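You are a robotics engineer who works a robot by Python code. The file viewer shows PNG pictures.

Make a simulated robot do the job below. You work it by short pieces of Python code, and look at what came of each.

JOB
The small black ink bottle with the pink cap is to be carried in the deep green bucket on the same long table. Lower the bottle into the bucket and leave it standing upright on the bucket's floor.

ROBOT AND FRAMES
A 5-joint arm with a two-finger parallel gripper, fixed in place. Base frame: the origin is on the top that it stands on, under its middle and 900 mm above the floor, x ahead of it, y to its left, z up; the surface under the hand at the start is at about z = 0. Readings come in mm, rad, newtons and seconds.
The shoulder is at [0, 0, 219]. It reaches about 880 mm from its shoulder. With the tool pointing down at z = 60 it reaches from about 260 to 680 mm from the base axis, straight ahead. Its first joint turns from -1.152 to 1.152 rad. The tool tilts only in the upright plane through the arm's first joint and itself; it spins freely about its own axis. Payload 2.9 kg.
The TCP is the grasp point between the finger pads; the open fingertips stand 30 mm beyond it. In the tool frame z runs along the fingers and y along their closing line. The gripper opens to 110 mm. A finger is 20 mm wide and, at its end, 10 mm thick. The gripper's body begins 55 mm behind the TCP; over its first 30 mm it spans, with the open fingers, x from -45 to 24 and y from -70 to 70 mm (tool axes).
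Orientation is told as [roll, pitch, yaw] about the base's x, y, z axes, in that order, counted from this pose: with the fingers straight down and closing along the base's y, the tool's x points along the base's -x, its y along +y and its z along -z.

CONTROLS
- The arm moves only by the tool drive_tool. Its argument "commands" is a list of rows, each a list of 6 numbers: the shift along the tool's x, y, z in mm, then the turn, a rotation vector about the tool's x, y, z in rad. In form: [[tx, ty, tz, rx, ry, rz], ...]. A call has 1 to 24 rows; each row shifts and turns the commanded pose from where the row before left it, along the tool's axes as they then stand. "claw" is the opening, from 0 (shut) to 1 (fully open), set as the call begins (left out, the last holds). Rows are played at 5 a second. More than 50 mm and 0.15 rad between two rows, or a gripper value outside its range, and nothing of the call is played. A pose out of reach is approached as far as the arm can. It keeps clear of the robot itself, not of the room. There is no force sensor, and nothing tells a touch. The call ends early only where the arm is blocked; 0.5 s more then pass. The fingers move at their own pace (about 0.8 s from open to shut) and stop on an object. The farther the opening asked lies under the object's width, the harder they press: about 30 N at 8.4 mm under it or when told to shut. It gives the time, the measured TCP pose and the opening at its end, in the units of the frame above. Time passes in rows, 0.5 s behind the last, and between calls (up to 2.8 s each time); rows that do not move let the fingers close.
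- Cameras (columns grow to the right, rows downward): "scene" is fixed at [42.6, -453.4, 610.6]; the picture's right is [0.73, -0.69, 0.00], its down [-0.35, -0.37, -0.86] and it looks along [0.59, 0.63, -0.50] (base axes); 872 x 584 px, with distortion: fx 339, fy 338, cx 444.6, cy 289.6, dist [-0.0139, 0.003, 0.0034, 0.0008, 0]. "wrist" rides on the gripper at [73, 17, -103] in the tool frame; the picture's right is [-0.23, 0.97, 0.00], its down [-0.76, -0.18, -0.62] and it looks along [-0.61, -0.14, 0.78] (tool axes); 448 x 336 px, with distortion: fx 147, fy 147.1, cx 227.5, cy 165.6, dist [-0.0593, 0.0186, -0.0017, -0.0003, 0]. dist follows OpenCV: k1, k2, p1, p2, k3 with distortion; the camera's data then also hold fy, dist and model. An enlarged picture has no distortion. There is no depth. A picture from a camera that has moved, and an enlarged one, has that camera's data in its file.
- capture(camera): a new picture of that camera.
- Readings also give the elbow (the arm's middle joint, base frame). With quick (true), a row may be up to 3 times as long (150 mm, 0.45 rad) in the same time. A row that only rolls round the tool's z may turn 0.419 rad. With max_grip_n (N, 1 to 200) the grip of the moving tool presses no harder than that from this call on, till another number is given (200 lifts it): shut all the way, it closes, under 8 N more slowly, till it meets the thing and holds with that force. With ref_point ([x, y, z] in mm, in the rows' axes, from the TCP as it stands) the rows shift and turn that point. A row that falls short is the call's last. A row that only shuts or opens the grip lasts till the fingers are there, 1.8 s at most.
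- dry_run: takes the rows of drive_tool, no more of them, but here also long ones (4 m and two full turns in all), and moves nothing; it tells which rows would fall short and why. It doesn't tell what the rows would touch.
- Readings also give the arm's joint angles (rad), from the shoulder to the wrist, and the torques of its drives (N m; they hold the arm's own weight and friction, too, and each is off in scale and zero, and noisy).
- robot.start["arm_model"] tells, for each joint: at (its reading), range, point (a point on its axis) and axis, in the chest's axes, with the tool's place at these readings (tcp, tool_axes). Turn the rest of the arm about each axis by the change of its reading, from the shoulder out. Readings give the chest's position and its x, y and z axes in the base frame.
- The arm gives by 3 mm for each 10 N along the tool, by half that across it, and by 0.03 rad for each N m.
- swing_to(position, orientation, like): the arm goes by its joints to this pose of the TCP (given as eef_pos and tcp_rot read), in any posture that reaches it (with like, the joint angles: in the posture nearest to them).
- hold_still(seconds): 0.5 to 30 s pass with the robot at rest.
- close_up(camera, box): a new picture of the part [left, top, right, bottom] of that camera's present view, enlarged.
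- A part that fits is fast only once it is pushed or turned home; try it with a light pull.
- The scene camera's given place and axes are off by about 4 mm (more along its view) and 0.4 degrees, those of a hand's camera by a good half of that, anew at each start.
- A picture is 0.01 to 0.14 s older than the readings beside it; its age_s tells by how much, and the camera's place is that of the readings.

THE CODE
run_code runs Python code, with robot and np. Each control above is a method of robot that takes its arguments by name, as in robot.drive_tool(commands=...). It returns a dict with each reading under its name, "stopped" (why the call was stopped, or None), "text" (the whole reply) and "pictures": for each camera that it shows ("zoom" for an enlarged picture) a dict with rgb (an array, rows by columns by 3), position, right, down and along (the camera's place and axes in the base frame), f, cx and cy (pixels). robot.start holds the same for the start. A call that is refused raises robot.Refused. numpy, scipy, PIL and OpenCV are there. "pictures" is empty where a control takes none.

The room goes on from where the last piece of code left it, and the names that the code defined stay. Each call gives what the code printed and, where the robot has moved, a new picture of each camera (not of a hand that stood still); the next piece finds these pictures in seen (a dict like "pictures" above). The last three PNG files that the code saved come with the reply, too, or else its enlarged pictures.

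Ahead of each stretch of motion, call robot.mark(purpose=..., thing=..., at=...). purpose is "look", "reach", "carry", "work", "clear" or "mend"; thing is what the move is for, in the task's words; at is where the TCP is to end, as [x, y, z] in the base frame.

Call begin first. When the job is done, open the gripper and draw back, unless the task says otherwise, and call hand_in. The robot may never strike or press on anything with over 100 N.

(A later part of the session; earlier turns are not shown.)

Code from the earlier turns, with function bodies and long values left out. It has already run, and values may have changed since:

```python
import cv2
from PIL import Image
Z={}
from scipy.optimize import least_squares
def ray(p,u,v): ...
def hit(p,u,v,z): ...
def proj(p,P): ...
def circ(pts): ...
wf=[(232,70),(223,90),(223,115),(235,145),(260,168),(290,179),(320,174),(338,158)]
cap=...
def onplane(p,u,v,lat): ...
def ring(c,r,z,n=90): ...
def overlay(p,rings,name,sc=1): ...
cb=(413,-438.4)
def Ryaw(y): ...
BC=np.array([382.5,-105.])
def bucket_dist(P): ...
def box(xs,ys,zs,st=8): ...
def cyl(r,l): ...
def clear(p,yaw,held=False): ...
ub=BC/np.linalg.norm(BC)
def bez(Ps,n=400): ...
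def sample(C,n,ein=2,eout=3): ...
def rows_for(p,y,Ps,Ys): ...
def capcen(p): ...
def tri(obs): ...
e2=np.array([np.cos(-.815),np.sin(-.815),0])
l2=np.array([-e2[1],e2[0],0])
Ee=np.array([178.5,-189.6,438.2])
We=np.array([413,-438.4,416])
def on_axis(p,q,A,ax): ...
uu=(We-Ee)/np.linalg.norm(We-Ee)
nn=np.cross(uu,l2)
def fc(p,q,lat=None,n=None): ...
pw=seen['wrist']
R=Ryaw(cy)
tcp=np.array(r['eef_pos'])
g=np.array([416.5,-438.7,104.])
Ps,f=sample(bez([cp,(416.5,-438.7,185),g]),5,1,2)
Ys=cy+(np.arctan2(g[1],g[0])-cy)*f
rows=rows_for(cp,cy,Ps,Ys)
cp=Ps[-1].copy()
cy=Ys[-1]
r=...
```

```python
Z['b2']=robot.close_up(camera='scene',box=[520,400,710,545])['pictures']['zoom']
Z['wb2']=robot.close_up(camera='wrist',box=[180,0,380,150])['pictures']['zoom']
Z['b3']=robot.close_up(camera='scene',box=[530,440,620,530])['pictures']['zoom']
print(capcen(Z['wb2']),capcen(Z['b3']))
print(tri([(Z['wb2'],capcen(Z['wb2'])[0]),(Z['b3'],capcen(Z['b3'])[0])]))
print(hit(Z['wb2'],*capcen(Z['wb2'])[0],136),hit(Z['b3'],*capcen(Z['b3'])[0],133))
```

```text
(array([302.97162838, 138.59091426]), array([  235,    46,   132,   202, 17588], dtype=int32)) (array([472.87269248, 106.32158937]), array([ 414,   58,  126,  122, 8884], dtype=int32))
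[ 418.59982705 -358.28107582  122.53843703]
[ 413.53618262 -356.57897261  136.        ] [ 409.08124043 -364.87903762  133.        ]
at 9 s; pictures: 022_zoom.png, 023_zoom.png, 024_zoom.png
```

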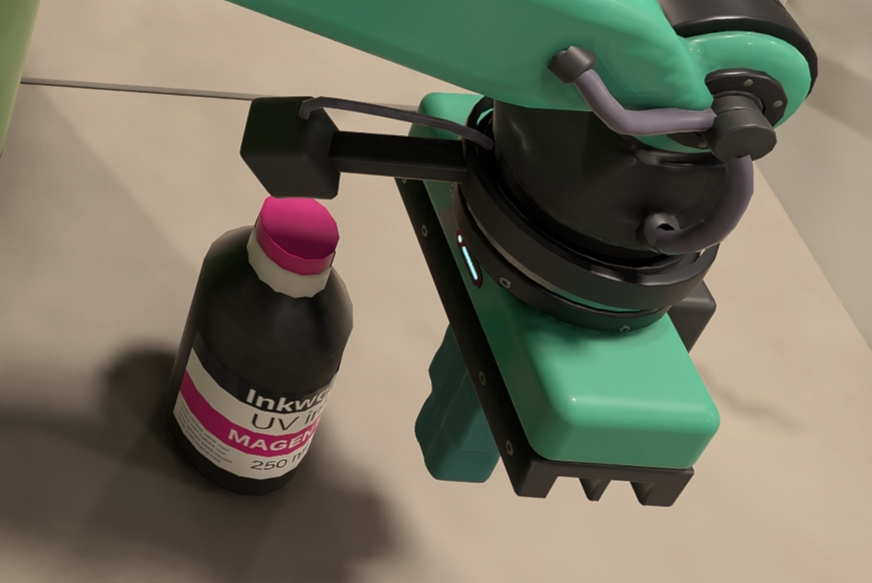

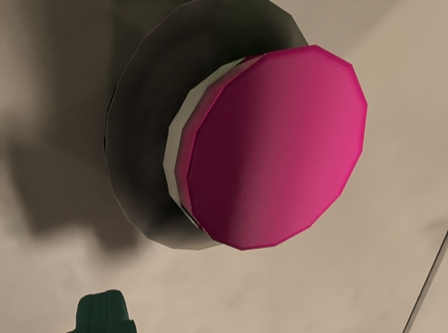

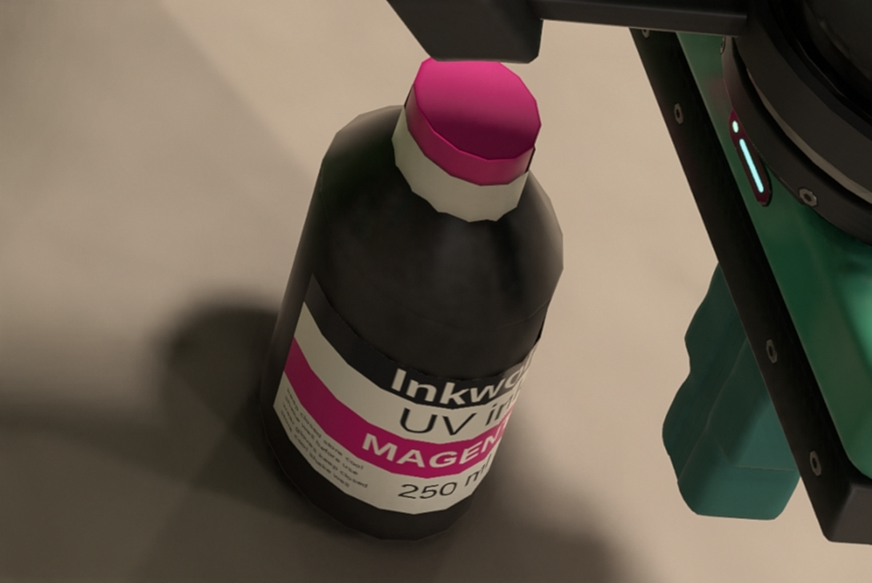

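```python
capw2=[(315,45),(352,65),(367,104),(363,152),(346,194),(313,229),(275,246),(239,249),(209,233),(191,205),(188,169),(200,126),(230,82),(272,52)]
capw1=np.array([(422,405),(462,405),(499,422),(527,455),(541,497),(532,538),(503,571),(465,589),(422,589),(384,571),(356,538),(347,497),(359,455),(386,422)])/2
caps2=[(421,62),(412,90),(420,117),(441,143),(470,158),(501,160),(526,151),(541,126),(537,99),(520,76)]
for z in (130,133,136,139,142):
    print(z,circ([hit(Z['wb'],*q,z) for q in capw1]),circ([hit(Z['bot'],*q,z) for q in cap]),'|',circ([hit(Z['wb2'],*q,z) for q in capw2]),circ([hit(Z['b3'],*q,z) for q in caps2]))
# depth of cap and collar, from the scene view (front edge)
def zat(p,q,c,rad):
    d=ray(p,*q);o=p['position'];A=d[:2]@d[:2];B=2*d[:2]@(o[:2]-c);C=(o[:2]-c)@(o[:2]-c)-rad**2
    t=(-B-np.sqrt(B*B-4*A*C))/2/A;return round((o+t*d)[2],1)
c2=circ([hit(Z['b3'],*q,137) for q in caps2])[0];print(c2)
for nm,q,rad in (('top',(470,158),c2[2]),('pink low',(464,181),c2[2]),('collar low',(455,216),c2[2]+.4),('shoulder',(430,320),28),('label top',(415,372),28),('foot',(380,535),27)):
    print(nm,zat(Z['b3'],q,c2[:2],rad))
FORE=np.vstack([box((30,125),(-33,33),(-20,46),5),box((125,341),(-29,29),(-20,42),5)]);UP=box((0,341),(-34,34),(-36,36),6);ELB=cyl(40,42);WR=cyl(36,42)
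for z in (104,115,130,140,148,152):
    g=np.array([413,-357,z]);print(z,clear(g,np.arctan2(g[1],g[0])))
```

```text
130 (array([ 419.2, -442.4,   15.3]), np.float64(0.2)) (array([ 421.7, -438.1,   14.4]), np.float64(0.29)) | (array([ 414.8, -361.4,   18.1]), np.float64(0.31)) (array([ 412.6, -364.4,   14.6]), np.float64(0.36))
133 (array([ 418.5, -441.3,   15.1]), np.float64(0.2)) (array([ 419.3, -438.2,   14.3]), np.float64(0.29)) | (array([ 413.5, -361.8,   17.4]), np.float64(0.3)) (array([ 410.3, -364.9,   14.5]), np.float64(0.36))
136 (array([ 417.8, -440.2,   14.8]), np.float64(0.19)) (array([ 417. , -438.3,   14.2]), np.float64(0.29)) | (array([ 412.2, -362.3,   16.7]), np.float64(0.29)) (array([ 408. , -365.5,   14.4]), np.float64(0.36))
139 (array([ 417.1, -439.1,   14.6]), np.float64(0.19)) (array([ 414.6, -438.4,   14.1]), np.float64(0.28)) | (array([ 410.9, -362.7,   16. ]), np.float64(0.28)) (array([ 405.7, -366. ,   14.3]), np.float64(0.36))
142 (array([ 416.4, -438. ,   14.3]), np.float64(0.19)) (array([ 412.2, -438.5,   14.1]), np.float64(0.28)) | (array([ 409.6, -363.1,   15.3]), np.float64(0.26)) (array([ 403.3, -366.6,   14.2]), np.float64(0.35))
[ 407.2 -365.7   14.4]
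top 136.6
pink low 128.0
collar low 115.3
shoulder 93.9
label top 72.4
foot -1.9
104 {'hand': 7, 'fore': 0, 'up': 43, 'elb': 60, 'wr': 42}
115 {'hand': 6, 'fore': 0, 'up': 47, 'elb': 64, 'wr': 39}
130 {'hand': 5, 'fore': 0, 'up': 51, 'elb': 69, 'wr': 39}
140 {'hand': 5, 'fore': 4, 'up': 54, 'elb': 72, 'wr': 39}
148 {'hand': 4, 'fore': 9, 'up': 56, 'elb': 75, 'wr': 39}
152 {'hand': 4, 'fore': 11, 'up': 57, 'elb': 76, 'wr': 39}
at 9 s; pictures: none, as the robot has not moved
```

```python
b=np.array([409.3,-363.3])
for yaw in (-.72,-.5,-.35,-.27,-.1):
    print(yaw,[ (z,clear(np.array([*b,z]),yaw)) for z in (151,190,240)])
yg=-0.27
hov=np.array([*b,186.])
Ps,f=sample(bez([cp,(416.5,-438.7,185),(413,-410,205),hov]),7,1,2)
sm=lambda t:np.clip(t,0,1)
Ys=cy+(yg-cy)*np.array([.03,.17,.39,.62,.83,.96,1])
rows=rows_for(cp,cy,Ps,Ys)
def bottle_dist(p,yaw,b):
    P=p+np.vstack([box((-12,12),(-60,60),(-55,30),4),box((-48,30),(-72,72),(-105,-55)),box((30,103),(-5,45),(-135,-88))])@Ryaw(yaw).T
    rr=np.linalg.norm(P[:,:2]-b,axis=1)
    return int(min(np.hypot(np.maximum(rr-29,0),np.maximum(P[:,2]-118,0)).min(),np.hypot(np.maximum(rr-15,0),np.maximum(P[:,2]-143,0)).min()))
for q,y,rw in zip(Ps,Ys,rows): print(q.round(),round(y,2),round(np.linalg.norm(rw[:3])),round(rw[5],3),clear(q,y),bottle_dist(q,y,b))
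print(robot.dry_run(commands=rows)['text'])
```

```text
-0.72 [(151, {'hand': 10, 'fore': 14, 'up': 57, 'elb': 75, 'wr': 44}), (190, {'hand': 3, 'fore': 39, 'up': 65, 'elb': 85, 'wr': 51}), (240, {'hand': 2, 'fore': 75, 'up': 72, 'elb': 94, 'wr': 76})]
-0.5 [(151, {'hand': 27, 'fore': 14, 'up': 57, 'elb': 75, 'wr': 44}), (190, {'hand': 14, 'fore': 39, 'up': 65, 'elb': 85, 'wr': 51}), (240, {'hand': 14, 'fore': 75, 'up': 72, 'elb': 94, 'wr': 76})]
-0.35 [(151, {'hand': 36, 'fore': 14, 'up': 57, 'elb': 75, 'wr': 44}), (190, {'hand': 28, 'fore': 39, 'up': 65, 'elb': 85, 'wr': 51}), (240, {'hand': 21, 'fore': 75, 'up': 72, 'elb': 94, 'wr': 76})]
-0.27 [(151, {'hand': 36, 'fore': 14, 'up': 57, 'elb': 75, 'wr': 44}), (190, {'hand': 33, 'fore': 39, 'up': 65, 'elb': 85, 'wr': 51}), (240, {'hand': 21, 'fore': 75, 'up': 72, 'elb': 94, 'wr': 76})]
-0.1 [(151, {'hand': 38, 'fore': 14, 'up': 57, 'elb': 75, 'wr': 44}), (190, {'hand': 35, 'fore': 39, 'up': 65, 'elb': 85, 'wr': 51}), (240, {'hand': 23, 'fore': 75, 'up': 72, 'elb': 94, 'wr': 76})]
[ 416. -438.  117.] -0.8 13 -0.016 {'hand': 83, 'fore': 16, 'up': 25, 'elb': 20, 'wr': 121} 17
[ 416. -436.  143.] -0.72 26 -0.076 {'hand': 82, 'fore': 23, 'up': 30, 'elb': 29, 'wr': 118} 12
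[ 415. -429.  167.] -0.6 26 -0.119 {'hand': 74, 'fore': 34, 'up': 36, 'elb': 40, 'wr': 111} 14
[ 414. -413.  187.] -0.48 25 -0.124 {'hand': 64, 'fore': 45, 'up': 45, 'elb': 55, 'wr': 97} 14
[ 411. -388.  192.] -0.36 25 -0.114 {'hand': 50, 'fore': 46, 'up': 56, 'elb': 72, 'wr': 75} 19
[ 410. -371.  189.] -0.29 17 -0.07 {'hand': 41, 'fore': 40, 'up': 62, 'elb': 81, 'wr': 58} 15
[ 409. -363.  186.] -0.27 9 -0.022 {'hand': 34, 'fore': 36, 'up': 64, 'elb': 85, 'wr': 49} 13
every row is in reach
at 9 s; pictures: scene, wrist
```

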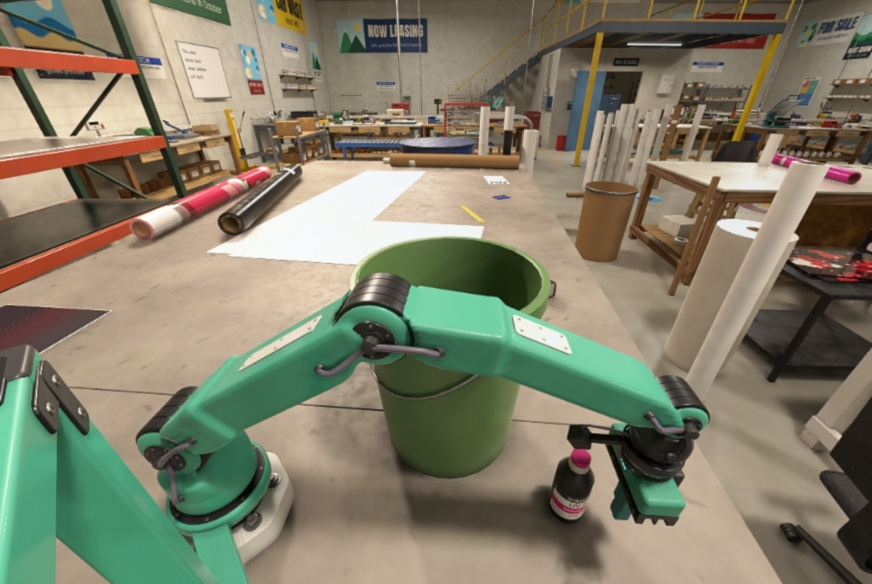

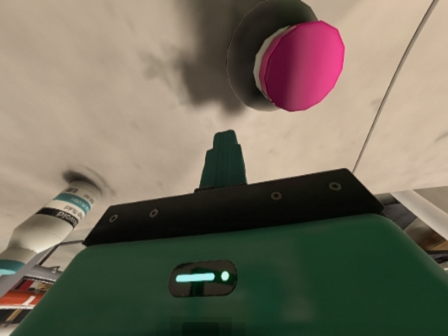

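```python
hov=np.array([*b,188.])
Ps,f=sample(bez([cp,(416.5,-438.7,200),(413,-418,210),hov]),7,1,2)
Ys=cy+(yg-cy)*np.array([0,.06,.26,.51,.76,.93,1])
rows=rows_for(cp,cy,Ps,Ys)
ds=[bottle_dist(q,y,b) for q,y in zip(Ps,Ys)];print(ds)
assert min(ds)>=13
robot.mark(purpose='mend',thing='small black ink bottle with the pink cap',at=hov.tolist())
r=robot.drive_tool(commands=rows,claw=0.65);print(r['text'],r['stopped'])
cp=Ps[-1].copy();cy=Ys[-1]
Z['wb3']=robot.close_up(camera='wrist',box=[170,75,290,175])['pictures']['zoom']
Z['b4']=robot.close_up(camera='scene',box=[510,400,660,530])['pictures']['zoom']
print(capcen(Z['wb3']))
```

```text
[18, 15, 20, 21, 23, 18, 15]
clock: 10.8
eef_pos: [408.9, -362.1, 189.2]
tcp_rot: [0.0, -0.002, -0.269]
grip_width: 71.3
joint angles: [0.724, 0.606, 0.0, 1.325, 0.0, 1.21, -0.456]
joint torques: [0.39, -13.32, -0.16, -7.48, -0.04, 0.05, -0.04]
elbow: [161.0, -147.0, 483.8]
joints allow a turn about the tool's z of: [3.316, -2.443]
chest position: [0.5, 0.6, 218.6]
chest axes: [[1.0, 0.0, 0.0], [0.0, 1.0, 0.0], [0.0, 0.0, 1.0]] None
(array([197.44125487, 197.60467501]), array([ 159,  159,   80,   78, 4877], dtype=int32))
at 11 s; pictures: scene, wrist, 028_zoom.png, 029_zoom.png
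```

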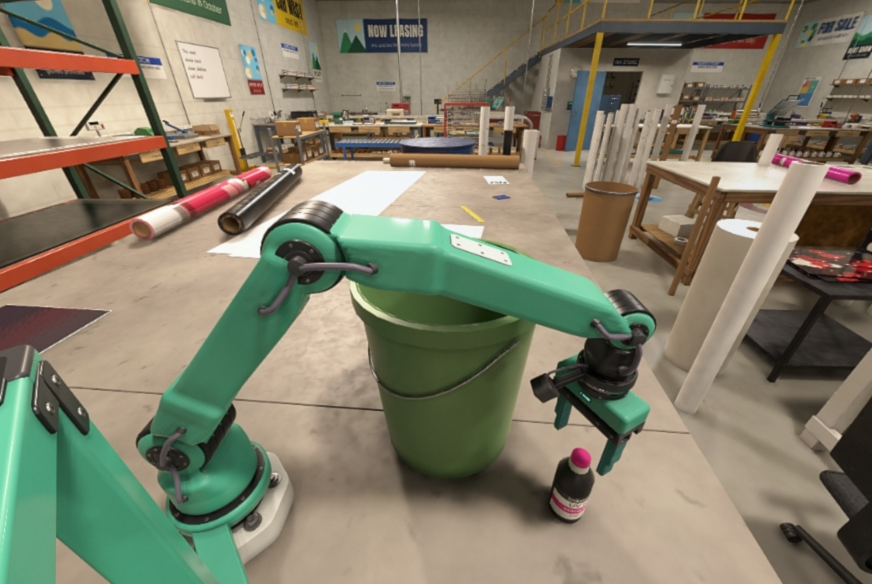

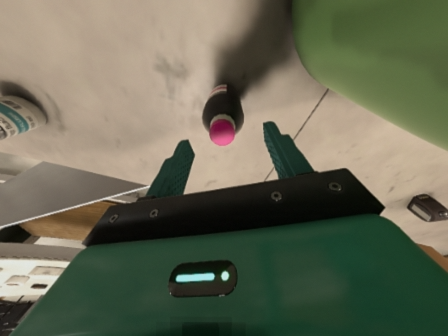

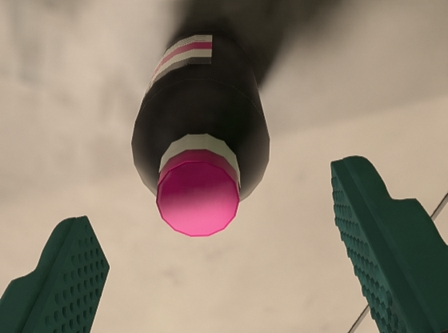

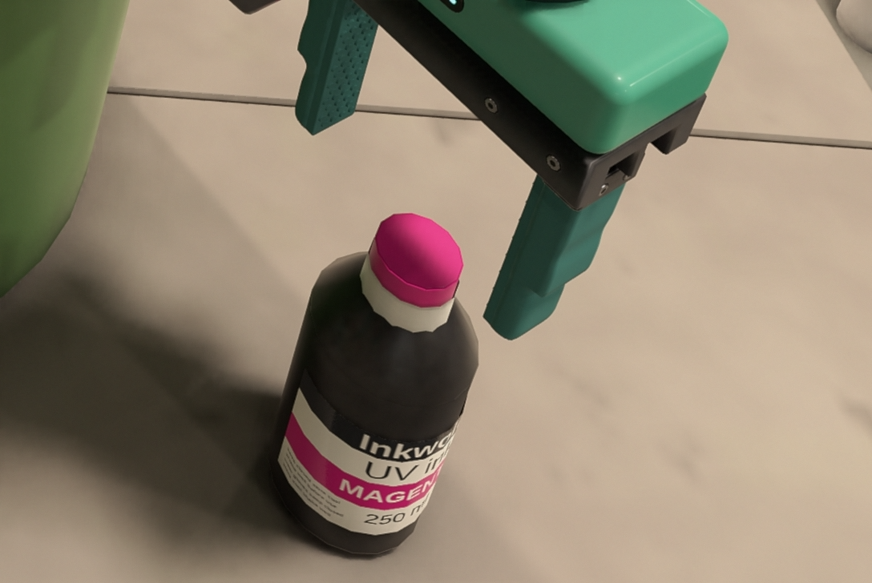

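```python
tcp=np.array(r['eef_pos']);R=Ryaw(-0.269)
T=lambda P:(R.T@(P-tcp)).round(1)
print('far +x',T(tri([(Z['b4'],(313,135)),(Z['wb3'],(332,162))])))
print('far -x',T(tri([(Z['b4'],(354,112)),(Z['wb3'],(334,222))])))
print('near +x',T(tri([(Z['b4'],(484,318)),(Z['wb3'],(86,216))])))
C=tri([(Z['b4'],(419,251)),(Z['wb3'],(197.5,198.5))]);print('cap',T(C),C)
cw2=hit(Z['wb2'],*proj(Z['wb2'],[409.6,-363.1,142])[0],142)
C2=tri([(Z['wb2'],proj(Z['wb2'],[409.6,-363.1,142])[0]),(Z['wb3'],(197.5,198.5))]);print('cap, wrist only',T(C2),C2)
for z in (138,142,146): print(z,T(hit(Z['wb3'],197.5,198.5,z)),T(hit(Z['b4'],419,251,z)))
for q in [(332,162),(334,222),(86,216),(109,266)]: print('tip w',T(hit(Z['wb3'],*q,tcp[2]-30)))
for q in [(313,135),(354,112),(484,318)]: print('tip s',T(hit(Z['b4'],*q,tcp[2]-30)))
```

```text
far +x [ 7.8 40.4 40. ]
far -x [-10.8  39.1  36.9]
near +x [ 12.4 -37.6  32. ]
cap [ 0.7 -4.9 50.8] [ 406.93505467 -366.6020767   138.39363168]
cap, wrist only [ 3.7 -3.2 39.4] [ 404.50097786 -364.23903747  149.76690801]
138 [-0.3 -5.2 51.2] [ 1.3 -4.6 51.2]
142 [ 1.6 -4.6 47.2] [ 4.  -6.1 47.2]
146 [ 3.5 -4.  43.2] [ 6.8 -7.6 43.2]
tip w [12.2 38.7 30. ]
tip w [-7.7 37.8 30. ]
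tip w [ 11.9 -37.4  30. ]
tip w [ -7.5 -37.2  30. ]
tip s [14.9 35.5 30. ]
tip s [-4.5 35.8 30. ]
tip s [ 15.5 -38.1  30. ]
at 11 s; pictures: none, as the robot has not moved
```

```python
g=cp+Ryaw(cy)@np.array([-0.7,-4.7,36.8])
Ps=np.array([cp+Ryaw(cy)@np.array(d) for d in ([-.4,-2.7,12],[-.7,-4.4,28],[-0.7,-4.7,36.8])]);Ys=[cy]*3
rows=rows_for(cp,cy,Ps,Ys);print(g,clear(g,cy))
robot.mark(purpose='reach',thing='small black ink bottle with the pink cap',at=g.round(1).tolist())
r=robot.drive_tool(commands=rows);print(r['text'],r['stopped'])
cp=Ps[-1].copy()
pw=r['pictures']['wrist'] if 'wrist' in r['pictures'] else robot.capture(camera='wrist')['pictures']['wrist']
tcp=np.array(r['eef_pos']);off=T(hit(pw,*capcen(pw)[0],141))-[2.2,.4,0];print('cap in tool',off)
if r['stopped'] is None and abs(off[0])<5 and abs(off[1])<5:
    r=robot.drive_tool(commands=[[0]*6],claw=0,max_grip_n=28);print(r['text'])
Z['wb4']=robot.close_up(camera='wrist',box=[170,95,290,195])['pictures']['zoom']
Z['b5']=robot.close_up(camera='scene',box=[510,400,660,530])['pictures']['zoom']
```

```text
[ 408.72100188 -368.01643522  151.2       ] {'hand': 40, 'fore': 16, 'up': 56, 'elb': 73, 'wr': 49}
clock: 11.9
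eef_pos: [409.2, -366.6, 150.8]
tcp_rot: [0.0, 0.0, -0.269]
grip_width: 71.3
joint angles: [0.733, 0.651, 0.0, 1.361, 0.0, 1.131, -0.464]
joint torques: [0.7, -13.04, -0.25, -7.23, -0.02, -0.14, -0.01]
elbow: [170.1, -151.6, 474.7]
joints allow a turn about the tool's z of: [3.316, -2.443]
chest position: [0.5, 0.6, 218.6]
chest axes: [[1.0, 0.0, 0.0], [0.0, 1.0, 0.0], [0.0, 0.0, 1.0]] None
cap in tool [ 2.2 -1.3  9.8]
clock: 12.9
eef_pos: [409.4, -366.5, 151.1]
tcp_rot: [0.0, 0.0, -0.269]
grip_width: 22.4
joint angles: [0.733, 0.651, 0.0, 1.36, 0.0, 1.131, -0.464]
joint torques: [0.99, -12.59, -0.2, -7.02, -0.03, 0.02, -0.01]
elbow: [170.1, -151.6, 474.7]
joints allow a turn about the tool's z of: [3.316, -2.443]
chest position: [0.5, 0.6, 218.6]
chest axes: [[1.0, 0.0, 0.0], [0.0, 1.0, 0.0], [0.0, 0.0, 1.0]]
at 13 s; pictures: scene, wrist, 034_zoom.png, 035_zoom.png
```

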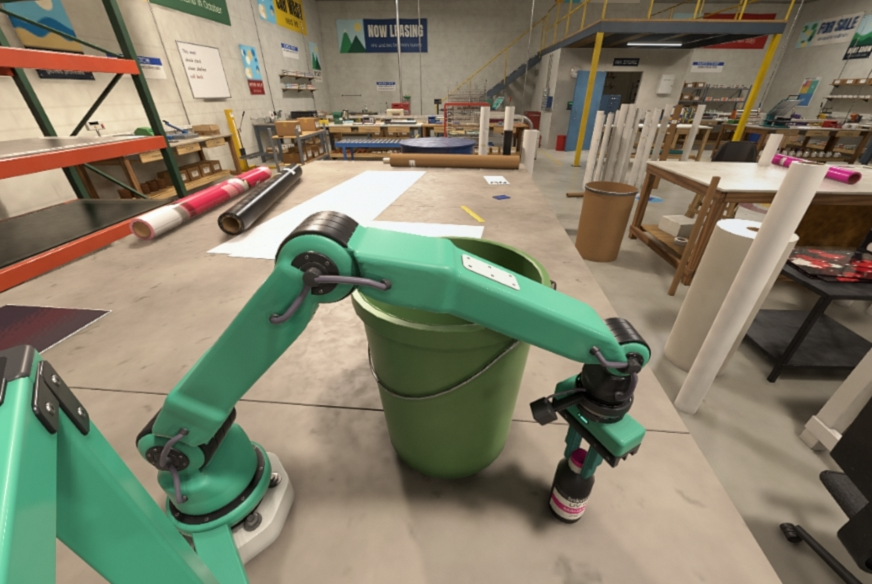

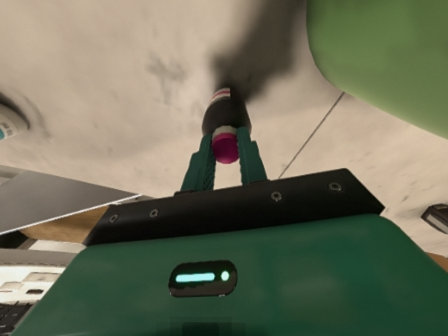

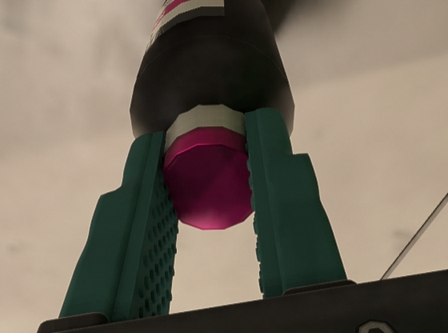

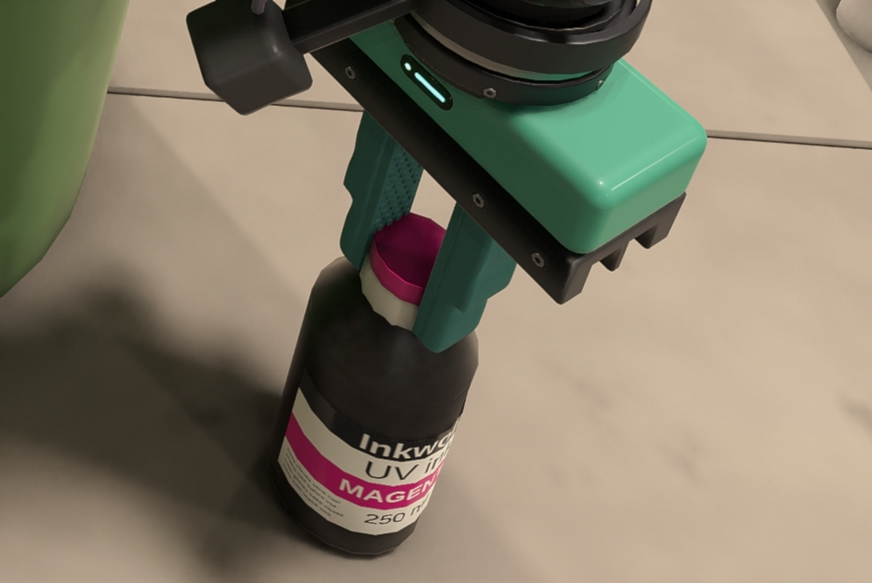

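```python
from scipy.interpolate import BSpline
BOT=box((-28,28),(-28,28),(9,152),4);BOT=BOT[np.hypot(BOT[:,0],BOT[:,1])<=29]
tg=BC+18*ub;print(tg)
def bspl(ctrl,k=3,n=800):
    ctrl=np.array(ctrl,float);m=len(ctrl);t=np.r_[[0]*k,np.linspace(0,1,m-k+1),[1]*k]
    return BSpline(t,ctrl,k)(np.linspace(0,1,n))
ctrl=[cp,(407,-372,215),(350,-372,330),(268,-318,470),(272,-250,556),(345,-140,552),(392,-110,520),(*tg,430),(*tg,340)]
C=bspl(ctrl)
Ps,f=sample(C,24,2,2);Ys=[cy]*24
rows=rows_for(cp,cy,Ps,Ys)
def q6(p):
    r_=np.hypot(*p[:2]);h=p[2]+201-219;d=np.hypot(r_,h)/682.4
    return round(np.degrees(np.arctan2(h,r_)-np.arccos(d)),1),round(np.degrees(np.arccos(d)),1)
for q,y,rw in zip(Ps,Ys,rows): print(q.round(),round(np.linalg.norm(rw[:3])),clear(q,y,True),q6(q))
print('min',min(min(clear(q,cy,True).values()) for q in C[60::12]))
print('end',clear(np.array([*tg,152]),cy,True))
print(robot.dry_run(commands=rows)['text'])
```

```text
[ 399.85787066 -109.76490567]
[ 408. -369.  163.] 12 {'hand': 40, 'fore': 24, 'up': 59, 'elb': 77, 'wr': 50, 'bot': 97} (np.float64(-18.7), np.float64(33.5))
[ 405. -370.  188.] 25 {'hand': 40, 'fore': 40, 'up': 65, 'elb': 85, 'wr': 56, 'bot': 97} (np.float64(-15.5), np.float64(32.7))
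[ 396. -371.  223.] 37 {'hand': 28, 'fore': 66, 'up': 76, 'elb': 97, 'wr': 70, 'bot': 95} (np.float64(-11.1), np.float64(31.8))
[ 383. -370.  258.] 37 {'hand': 27, 'fore': 93, 'up': 87, 'elb': 111, 'wr': 92, 'bot': 91} (np.float64(-6.9), np.float64(31.1))
[ 368. -368.  291.] 37 {'hand': 26, 'fore': 119, 'up': 98, 'elb': 125, 'wr': 118, 'bot': 87} (np.float64(-2.9), np.float64(30.6))
[ 351. -363.  324.] 37 {'hand': 27, 'fore': 141, 'up': 109, 'elb': 138, 'wr': 144, 'bot': 73} (np.float64(1.1), np.float64(30.1))
[ 334. -357.  355.] 37 {'hand': 23, 'fore': 158, 'up': 119, 'elb': 151, 'wr': 171, 'bot': 67} (np.float64(5.1), np.float64(29.6))
[ 317. -348.  387.] 37 {'hand': 19, 'fore': 174, 'up': 128, 'elb': 164, 'wr': 199, 'bot': 63} (np.float64(9.2), np.float64(28.9))
[ 301. -336.  418.] 37 {'hand': 30, 'fore': 189, 'up': 136, 'elb': 174, 'wr': 227, 'bot': 56} (np.float64(13.6), np.float64(28.0))
[ 287. -322.  449.] 37 {'hand': 58, 'fore': 201, 'up': 142, 'elb': 183, 'wr': 256, 'bot': 48} (np.float64(18.2), np.float64(26.7))
[ 277. -305.  480.] 37 {'hand': 89, 'fore': 209, 'up': 146, 'elb': 189, 'wr': 285, 'bot': 37} (np.float64(23.3), np.float64(25.0))
[ 273. -284.  509.] 37 {'hand': 119, 'fore': 214, 'up': 148, 'elb': 192, 'wr': 314, 'bot': 21} (np.float64(28.6), np.float64(22.7))
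[ 278. -257.  533.] 37 {'hand': 143, 'fore': 216, 'up': 147, 'elb': 192, 'wr': 338, 'bot': 21} (np.float64(33.3), np.float64(20.4))
[ 292. -226.  547.] 37 {'hand': 157, 'fore': 216, 'up': 147, 'elb': 191, 'wr': 352, 'bot': 35} (np.float64(36.1), np.float64(19.0))
[ 310. -194.  552.] 37 {'hand': 161, 'fore': 215, 'up': 147, 'elb': 191, 'wr': 356, 'bot': 39} (np.float64(37.0), np.float64(18.5))
[ 332. -164.  550.] 37 {'hand': 159, 'fore': 212, 'up': 146, 'elb': 189, 'wr': 355, 'bot': 52} (np.float64(36.8), np.float64(18.3))
[ 355. -138.  542.] 37 {'hand': 154, 'fore': 208, 'up': 144, 'elb': 185, 'wr': 351, 'bot': 78} (np.float64(35.5), np.float64(18.4))
[ 378. -120.  520.] 36 {'hand': 141, 'fore': 205, 'up': 145, 'elb': 185, 'wr': 336, 'bot': 100} (np.float64(31.3), np.float64(20.4))
[ 391. -113.  486.] 37 {'hand': 115, 'fore': 207, 'up': 151, 'elb': 193, 'wr': 306, 'bot': 102} (np.float64(24.4), np.float64(24.6))
[ 396. -111.  450.] 37 {'hand': 89, 'fore': 205, 'up': 157, 'elb': 202, 'wr': 272, 'bot': 97} (np.float64(17.4), np.float64(29.0))
[ 399. -110.  414.] 37 {'hand': 70, 'fore': 197, 'up': 162, 'elb': 208, 'wr': 238, 'bot': 93} (np.float64(10.7), np.float64(33.0))
[ 400. -110.  377.] 37 {'hand': 65, 'fore': 183, 'up': 164, 'elb': 212, 'wr': 205, 'bot': 90} (np.float64(4.3), np.float64(36.6))
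[ 400. -110.  352.] 25 {'hand': 63, 'fore': 172, 'up': 164, 'elb': 212, 'wr': 184, 'bot': 88} (np.float64(0.2), np.float64(38.7))
[ 400. -110.  340.] 12 {'hand': 58, 'fore': 166, 'up': 164, 'elb': 212, 'wr': 173, 'bot': 87} (np.float64(-1.9), np.float64(39.7))
min 14
end {'hand': 37, 'fore': 58, 'up': 131, 'elb': 167, 'wr': 74, 'bot': 76}
every row is in reach
at 13 s; pictures: scene, wrist
```

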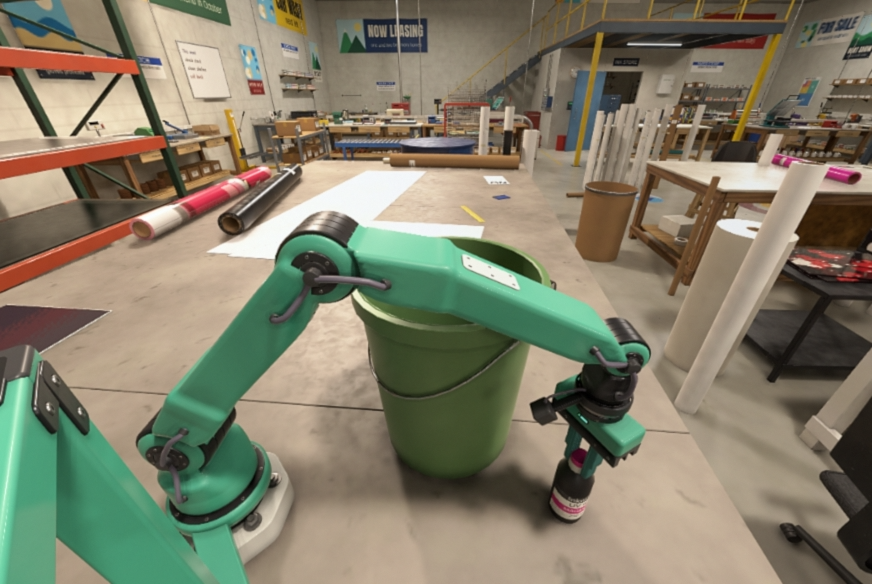

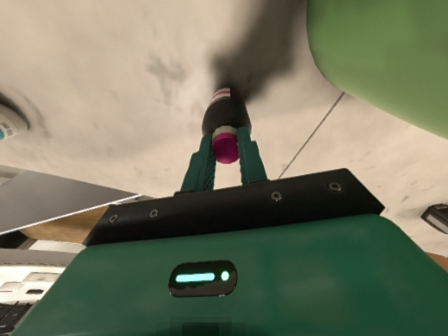

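```python
ctrl=[cp,(407,-374,215),(345,-390,330),(245,-335,475),(250,-258,562),(338,-142,552),(392,-110,522),(*tg,430),(*tg,340)]
C=bspl(ctrl)
Ps,f=sample(C,24,2,2);Ys=[cy]*24
rows=rows_for(cp,cy,Ps,Ys)
poly=np.vstack([np.linspace(a_,b_,4,endpoint=False) for a_,b_ in zip(Ps[:-1],Ps[1:])])
mn=min(min(clear(q,cy,True).values()) for q in poly[2:])
d=robot.dry_run(commands=rows)['text']
print(mn,max(q6(q)[0] for q in poly),max(np.linalg.norm(w[:3]) for w in rows),d)
if mn>=25 and 'every row is in reach' in d:
    robot.mark(purpose='carry',thing='small black ink bottle with the pink cap',at=Ps[-1].round(1).tolist())
    r=robot.drive_tool(commands=rows);print(r['text'],r['stopped'])
    cp=Ps[-1].copy()
    Z['in1']=robot.close_up(camera='wrist',box=[130,20,330,170])['pictures']['zoom']
    Z['wb5']=robot.close_up(camera='wrist',box=[170,95,290,195])['pictures']['zoom']
```

```text
30 37.2 38.44725152452383 every row is in reach
clock: 18.2
eef_pos: [399.3, -108.6, 340.6]
tcp_rot: [-0.001, 0.003, -0.27]
grip_width: 22.4
joint angles: [0.265, 0.131, 0.0, 1.557, 0.0, 1.454, 0.005]
joint torques: [0.62, -9.71, -0.13, -9.03, -0.04, -0.15, 0.01]
elbow: [71.8, -21.2, 548.1]
joints allow a turn about the tool's z of: [2.967, -2.967]
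chest position: [0.5, 0.6, 218.6]
chest axes: [[1.0, 0.0, 0.0], [0.0, 1.0, 0.0], [0.0, 0.0, 1.0]] None
at 18 s; pictures: scene, wrist, 041_zoom.png, 042_zoom.png
```

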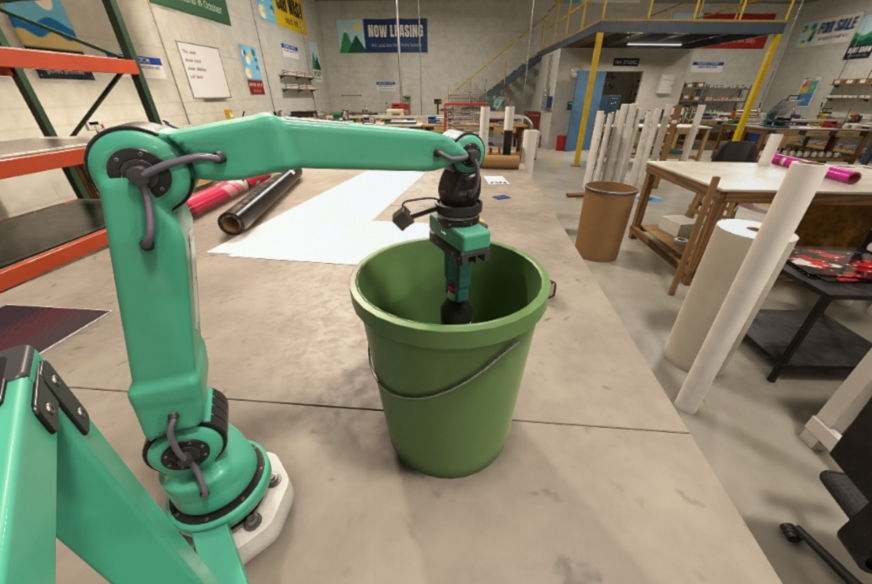

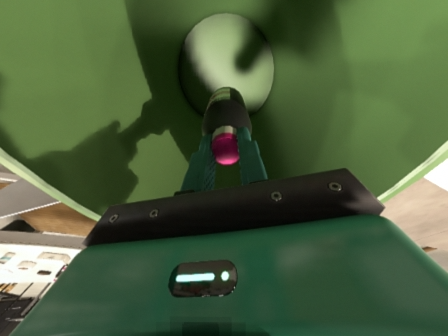

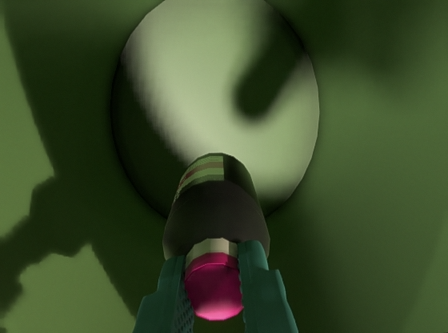

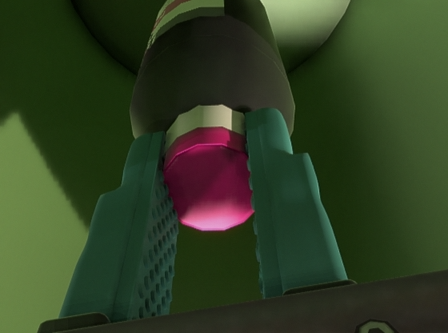

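```python
Z['in2']=robot.close_up(camera='wrist',box=[150,2,305,128])['pictures']['zoom']
def gam(p,name,sc=2):
    im=(255*(p['rgb']/255.)**0.55).astype(np.uint8);Image.fromarray(cv2.resize(im,None,fx=sc,fy=sc,interpolation=cv2.INTER_CUBIC)).save(name)
gam(Z['in2'],'g1.png');gam(Z['wrim'],'g2.png')
for z in (0,10,20):
    print(z,circ([hit(Z['in1'],*q,z) for q in [(160,3),(130,38),(113,80),(112,120),(122,165),(142,198),(163,215),(280,207),(302,178),(316,138),(319,100),(312,62),(295,28),(270,3)]]),circ([hit(Z['wrim'],*q,z) for q in wf]))
```

```text
0 (array([ 382.8, -102.4,  125.5]), np.float64(0.71)) (array([384.6, -98.5, 125.8]), np.float64(1.1))
10 (array([ 381.7, -101.7,  122.7]), np.float64(0.7)) (array([382.4, -96. , 123.9]), np.float64(1.08))
20 (array([ 380.6, -101. ,  119.8]), np.float64(0.68)) (array([380.2, -93.5, 122. ]), np.float64(1.07))
at 18 s; pictures: g1.png, g2.png
```

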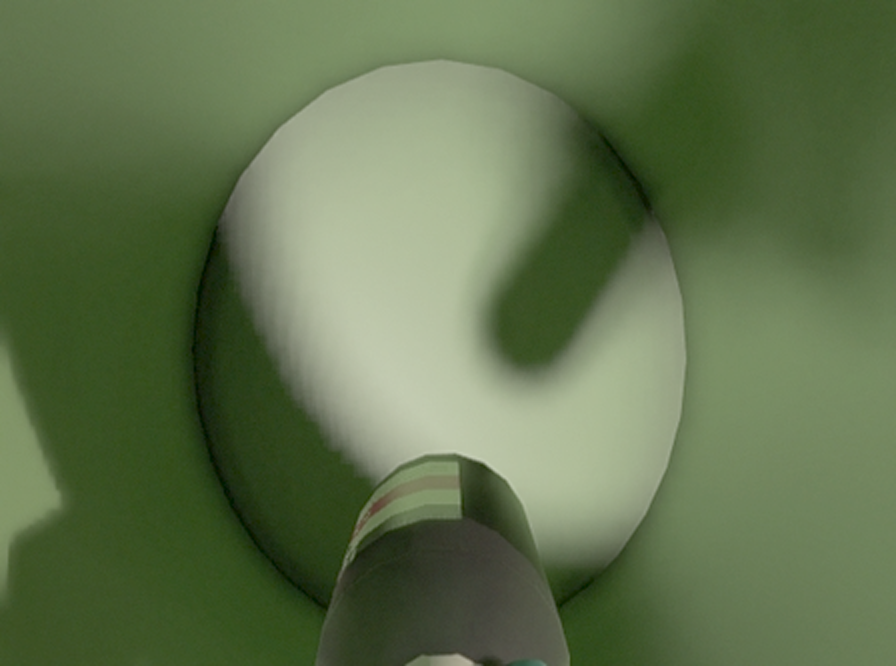

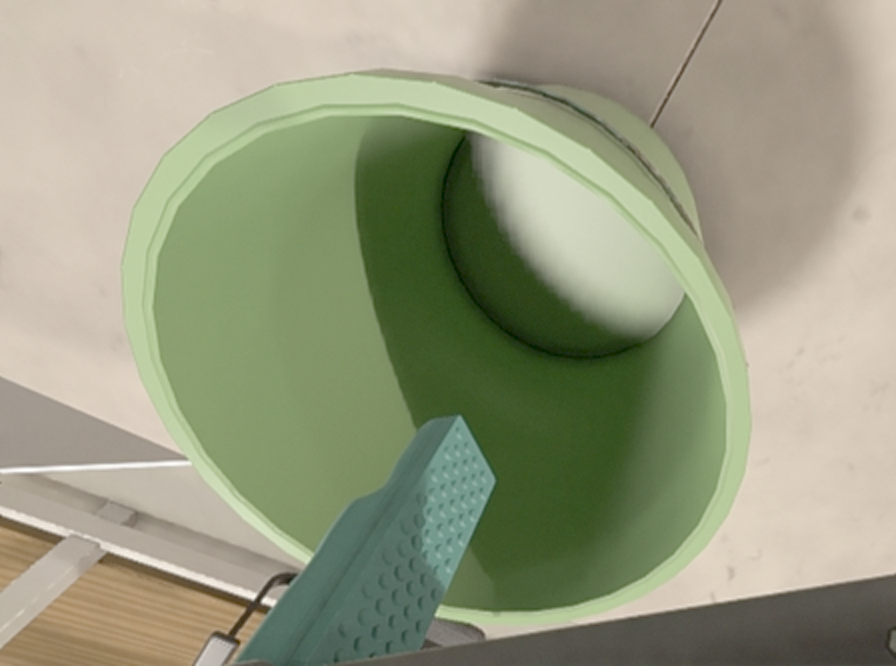

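```python
q=np.array([*tg,174.])
Ps,f=sample(np.linspace(cp,q,50),7,1,2);rows=rows_for(cp,cy,Ps,[cy]*7)
robot.mark(purpose='carry',thing='small black ink bottle with the pink cap',at=q.round(1).tolist())
r=robot.drive_tool(commands=rows);print(r['text'],r['stopped'])
cp=Ps[-1].copy();r_above=r
Z['in3']=robot.close_up(camera='wrist',box=[125,0,335,165])['pictures']['zoom']
gam(Z['in3'],'g1.png')
```

```text
clock: 20.1
eef_pos: [399.3, -108.7, 174.6]
tcp_rot: [-0.001, 0.003, -0.27]
grip_width: 22.4
joint angles: [0.267, 0.258, 0.0, 1.902, 0.0, 0.981, 0.002]
joint torques: [0.94, -10.8, -0.17, -7.81, 0.0, -0.15, -0.04]
elbow: [110.2, -29.1, 542.4]
joints allow a turn about the tool's z of: [2.967, -2.967]
chest position: [0.5, 0.6, 218.6]
chest axes: [[1.0, 0.0, 0.0], [0.0, 1.0, 0.0], [0.0, 0.0, 1.0]] None
at 20 s; pictures: scene, wrist, g1.png
```

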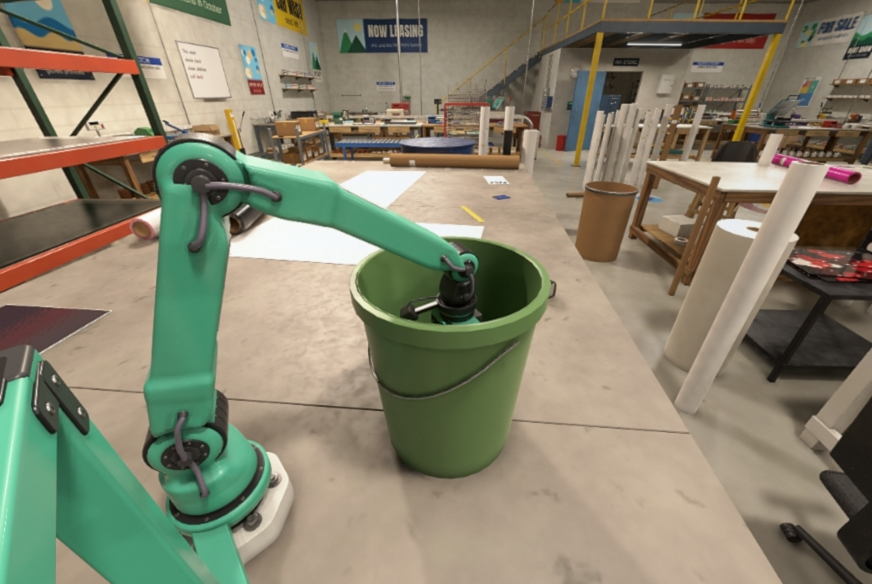

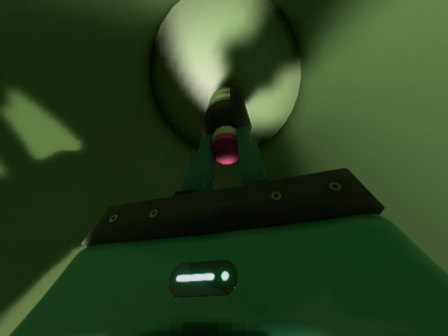

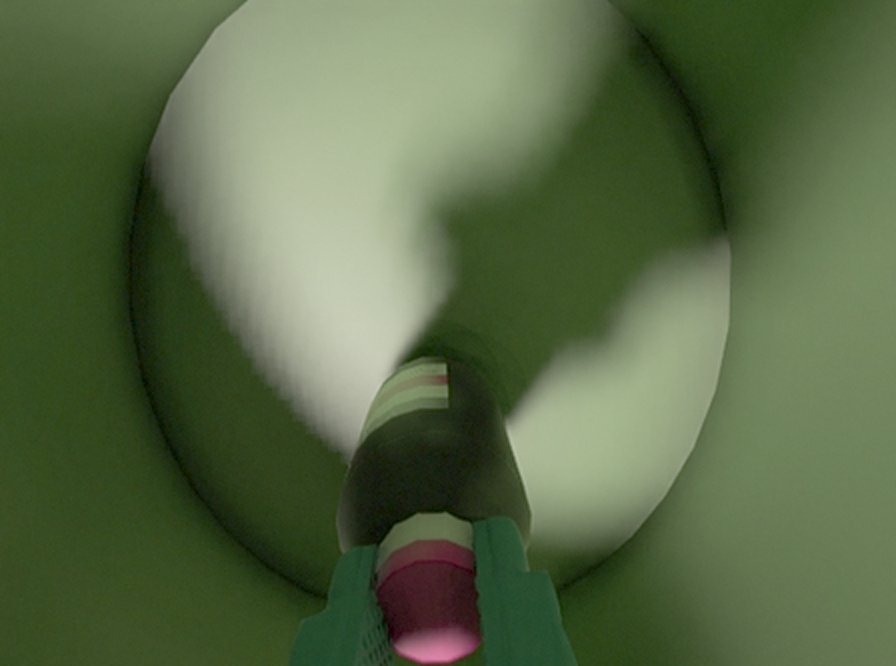

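```python
from scipy.ndimage import map_coordinates,gaussian_filter
def edge(p,c,r0,z,angs):
    G=gaussian_filter(np.log(p['rgb'].astype(float).sum(2)+10),0.6);out=[]
    rs=np.arange(r0-7,r0+7,0.1)
    for a_ in angs:
        P=np.stack([c[0]+rs*np.cos(a_),c[1]+rs*np.sin(a_),np.full(len(rs),z)],1);q=proj(p,P)
        if q[:,1].min()<1 or q[:,1].max()>330: out.append(None);continue
        v=map_coordinates(G,[q[:,1],q[:,0]],order=3);out.append((q,v))
    return out
A=np.array([(440,59),(380,68),(328,90),(278,130),(242,177),(215,235),(197,300),(193,360),(202,432),(224,495),(262,555),(300,592),(590,582),(620,556),(650,510),(672,452),(686,362),(681,295),(660,230),(630,172),(590,128),(560,102),(503,71)])/2
B=np.array([(245,1),(215,29),(172,93),(147,160),(132,240),(130,310),(145,390),(180,470),(235,540),(300,588),(580,578),(622,546),(662,503),(695,446),(718,380),(730,308),(729,240),(716,175),(690,105),(655,50),(620,12)])/2
def c3(pts):
    pts=np.array(pts)[:,:2];r_=least_squares(lambda x:np.linalg.norm(pts-x[:2],axis=1)-x[2],[*pts.mean(0),50]);return r_.x.round(2),np.std(r_.fun).round(2)
for z in (-4,0,4,8,12,16):
    print(z,c3([hit(Z['in2'],*(q-.25),z) for q in A]),c3([hit(Z['in3'],*(q-.25),z) for q in B]))
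print(Z['in2']['position'],Z['in3']['position'])
```

```text
-4 (array([ 383.91, -104.  ,  127.07]), np.float64(0.62)) (array([ 383.9 , -105.17,  130.13]), np.float64(0.38))
0 (array([ 383.47, -103.71,  125.93]), np.float64(0.62)) (array([ 383.17, -104.71,  128.28]), np.float64(0.38))
4 (array([ 383.02, -103.42,  124.8 ]), np.float64(0.61)) (array([ 382.43, -104.26,  126.44]), np.float64(0.37))
8 (array([ 382.58, -103.13,  123.66]), np.float64(0.61)) (array([ 381.7 , -103.81,  124.59]), np.float64(0.36))
12 (array([ 382.13, -102.85,  122.53]), np.float64(0.6)) (array([ 380.96, -103.36,  122.75]), np.float64(0.36))
16 (array([ 381.69, -102.56,  121.39]), np.float64(0.6)) (array([ 380.22, -102.91,  120.9 ]), np.float64(0.35))
[334.1 -71.7 443.9] [332.  -73.3 278.1]
at 20 s; pictures: none, as the robot has not moved
```

```python
Z['pre']=robot.close_up(camera='wrist',box=[180,70,275,170])['pictures']['zoom']
Ps=np.array([[*tg,z] for z in (168,163.5,160.5,159)]);rows=rows_for(cp,cy,Ps,[cy]*4)
robot.mark(purpose='carry',thing='small black ink bottle with the pink cap',at=Ps[-1].round(1).tolist())
r=robot.drive_tool(commands=rows);print(r['text'],r['stopped'])
cp=Ps[-1].copy()
Z['post']=robot.close_up(camera='wrist',box=[180,70,275,170])['pictures']['zoom']
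print(capcen(Z['pre']),capcen(Z['post']))
gam(Z['pre'],'g1.png');gam(Z['post'],'g2.png')
```

```text
clock: 21.1
eef_pos: [400.2, -109.2, 159.9]
tcp_rot: [-0.001, 0.001, -0.27]
grip_width: 22.4
joint angles: [0.265, 0.283, 0.0, 1.916, 0.0, 0.944, 0.003]
joint torques: [0.85, -9.09, -0.15, -7.27, -0.02, -0.12, -0.01]
elbow: [116.1, -32.1, 535.6]
joints allow a turn about the tool's z of: [2.967, -2.967]
chest position: [0.5, 0.6, 218.6]
chest axes: [[1.0, 0.0, 0.0], [0.0, 1.0, 0.0], [0.0, 0.0, 1.0]] None
(array([223.24275362, 306.32427536]), array([194, 298,  56,  16, 552], dtype=int32)) (array([223.16190476, 306.60952381]), array([194, 298,  56,  16, 525], dtype=int32))
at 21 s; pictures: scene, wrist, g1.png, g2.png
```

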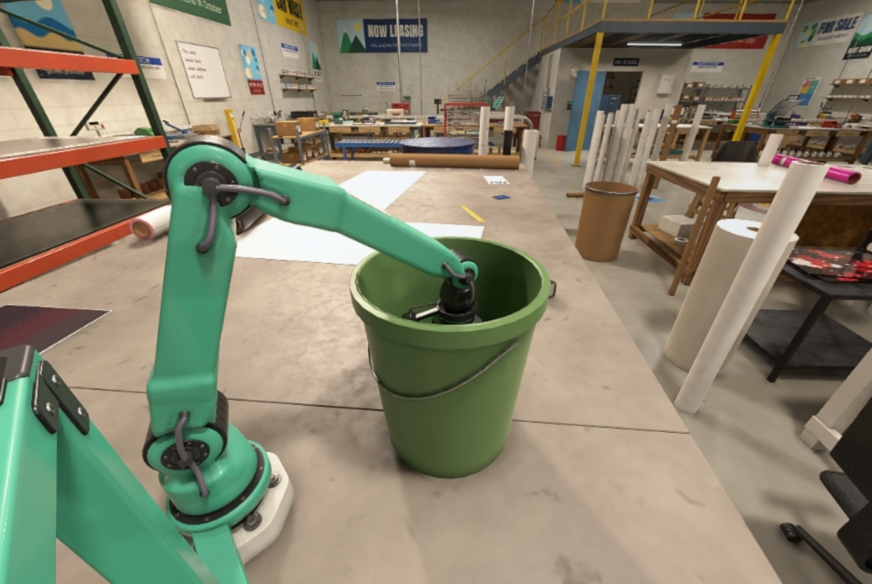

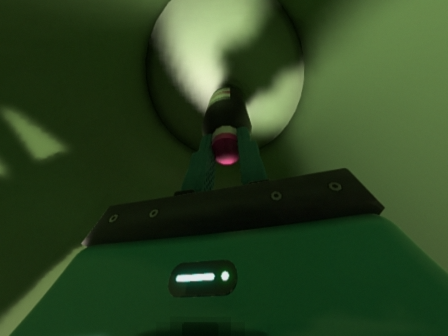

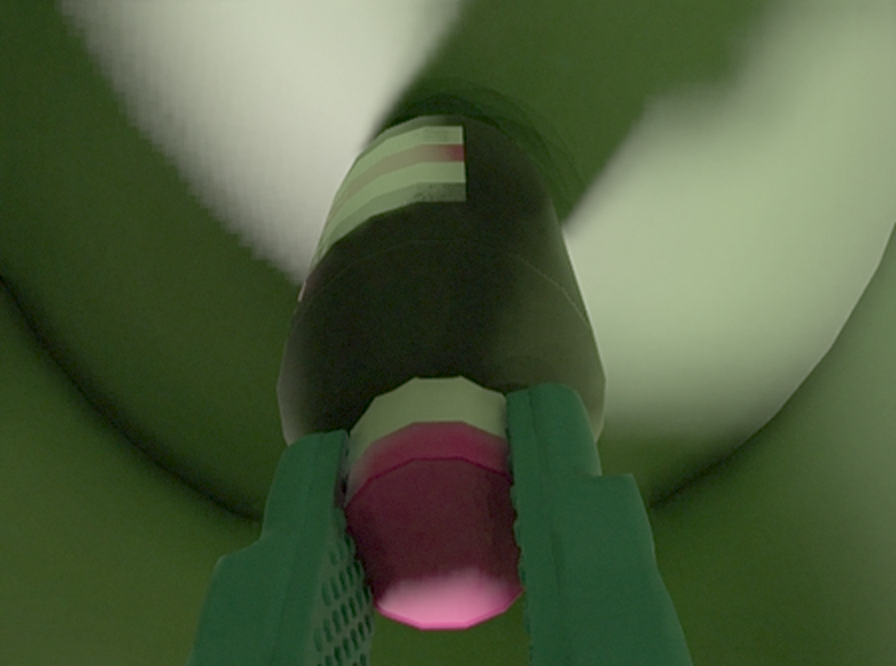

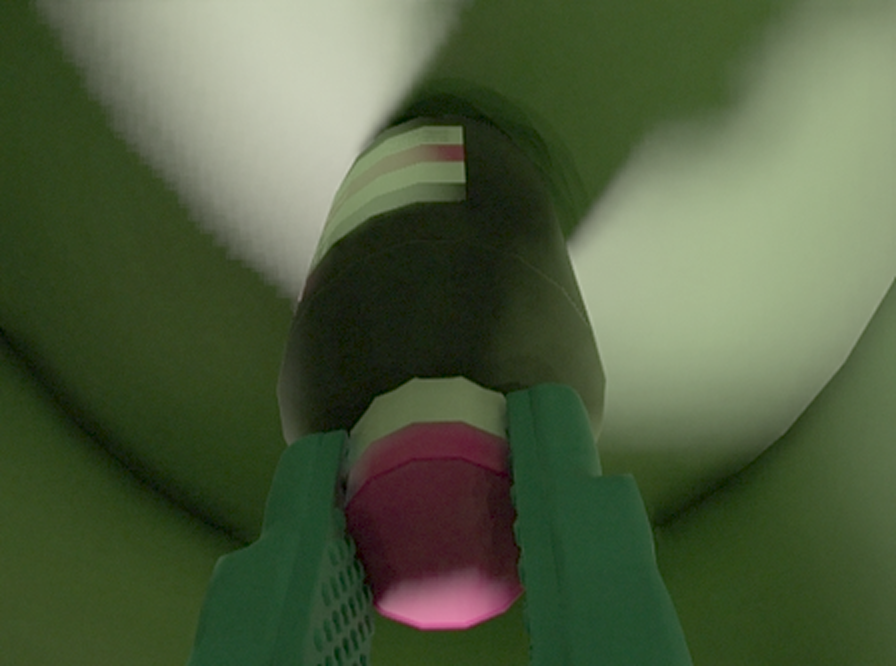

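```python
robot.mark(purpose='carry',thing='small black ink bottle with the pink cap',at=[round(tg[0],1),round(tg[1],1),157.0])
r=robot.drive_tool(commands=[[0,0,2,0,0,0]]);print(r['text'],r['stopped'])
cp=cp-[0,0,2]
Z['post2']=robot.close_up(camera='wrist',box=[180,70,275,170])['pictures']['zoom']
print(capcen(Z['post2']));gam(Z['post2'],'g2.png')
```

```text
clock: 21.6
eef_pos: [400.2, -109.2, 159.9]
tcp_rot: [-0.001, 0.001, -0.27]
grip_width: 22.4
joint angles: [0.265, 0.283, 0.0, 1.916, 0.0, 0.942, 0.003]
joint torques: [0.24, -7.85, -0.13, -4.94, -0.02, -0.23, 0.04]
elbow: [117.4, -30.6, 536.4]
joints allow a turn about the tool's z of: [2.967, -2.967]
chest position: [0.5, 0.6, 218.6]
chest axes: [[1.0, 0.0, 0.0], [0.0, 1.0, 0.0], [0.0, 0.0, 1.0]] None
(array([223.2074364 , 306.67710372]), array([194, 299,  55,  15, 511], dtype=int32))
at 22 s; pictures: scene, wrist, g2.png
```

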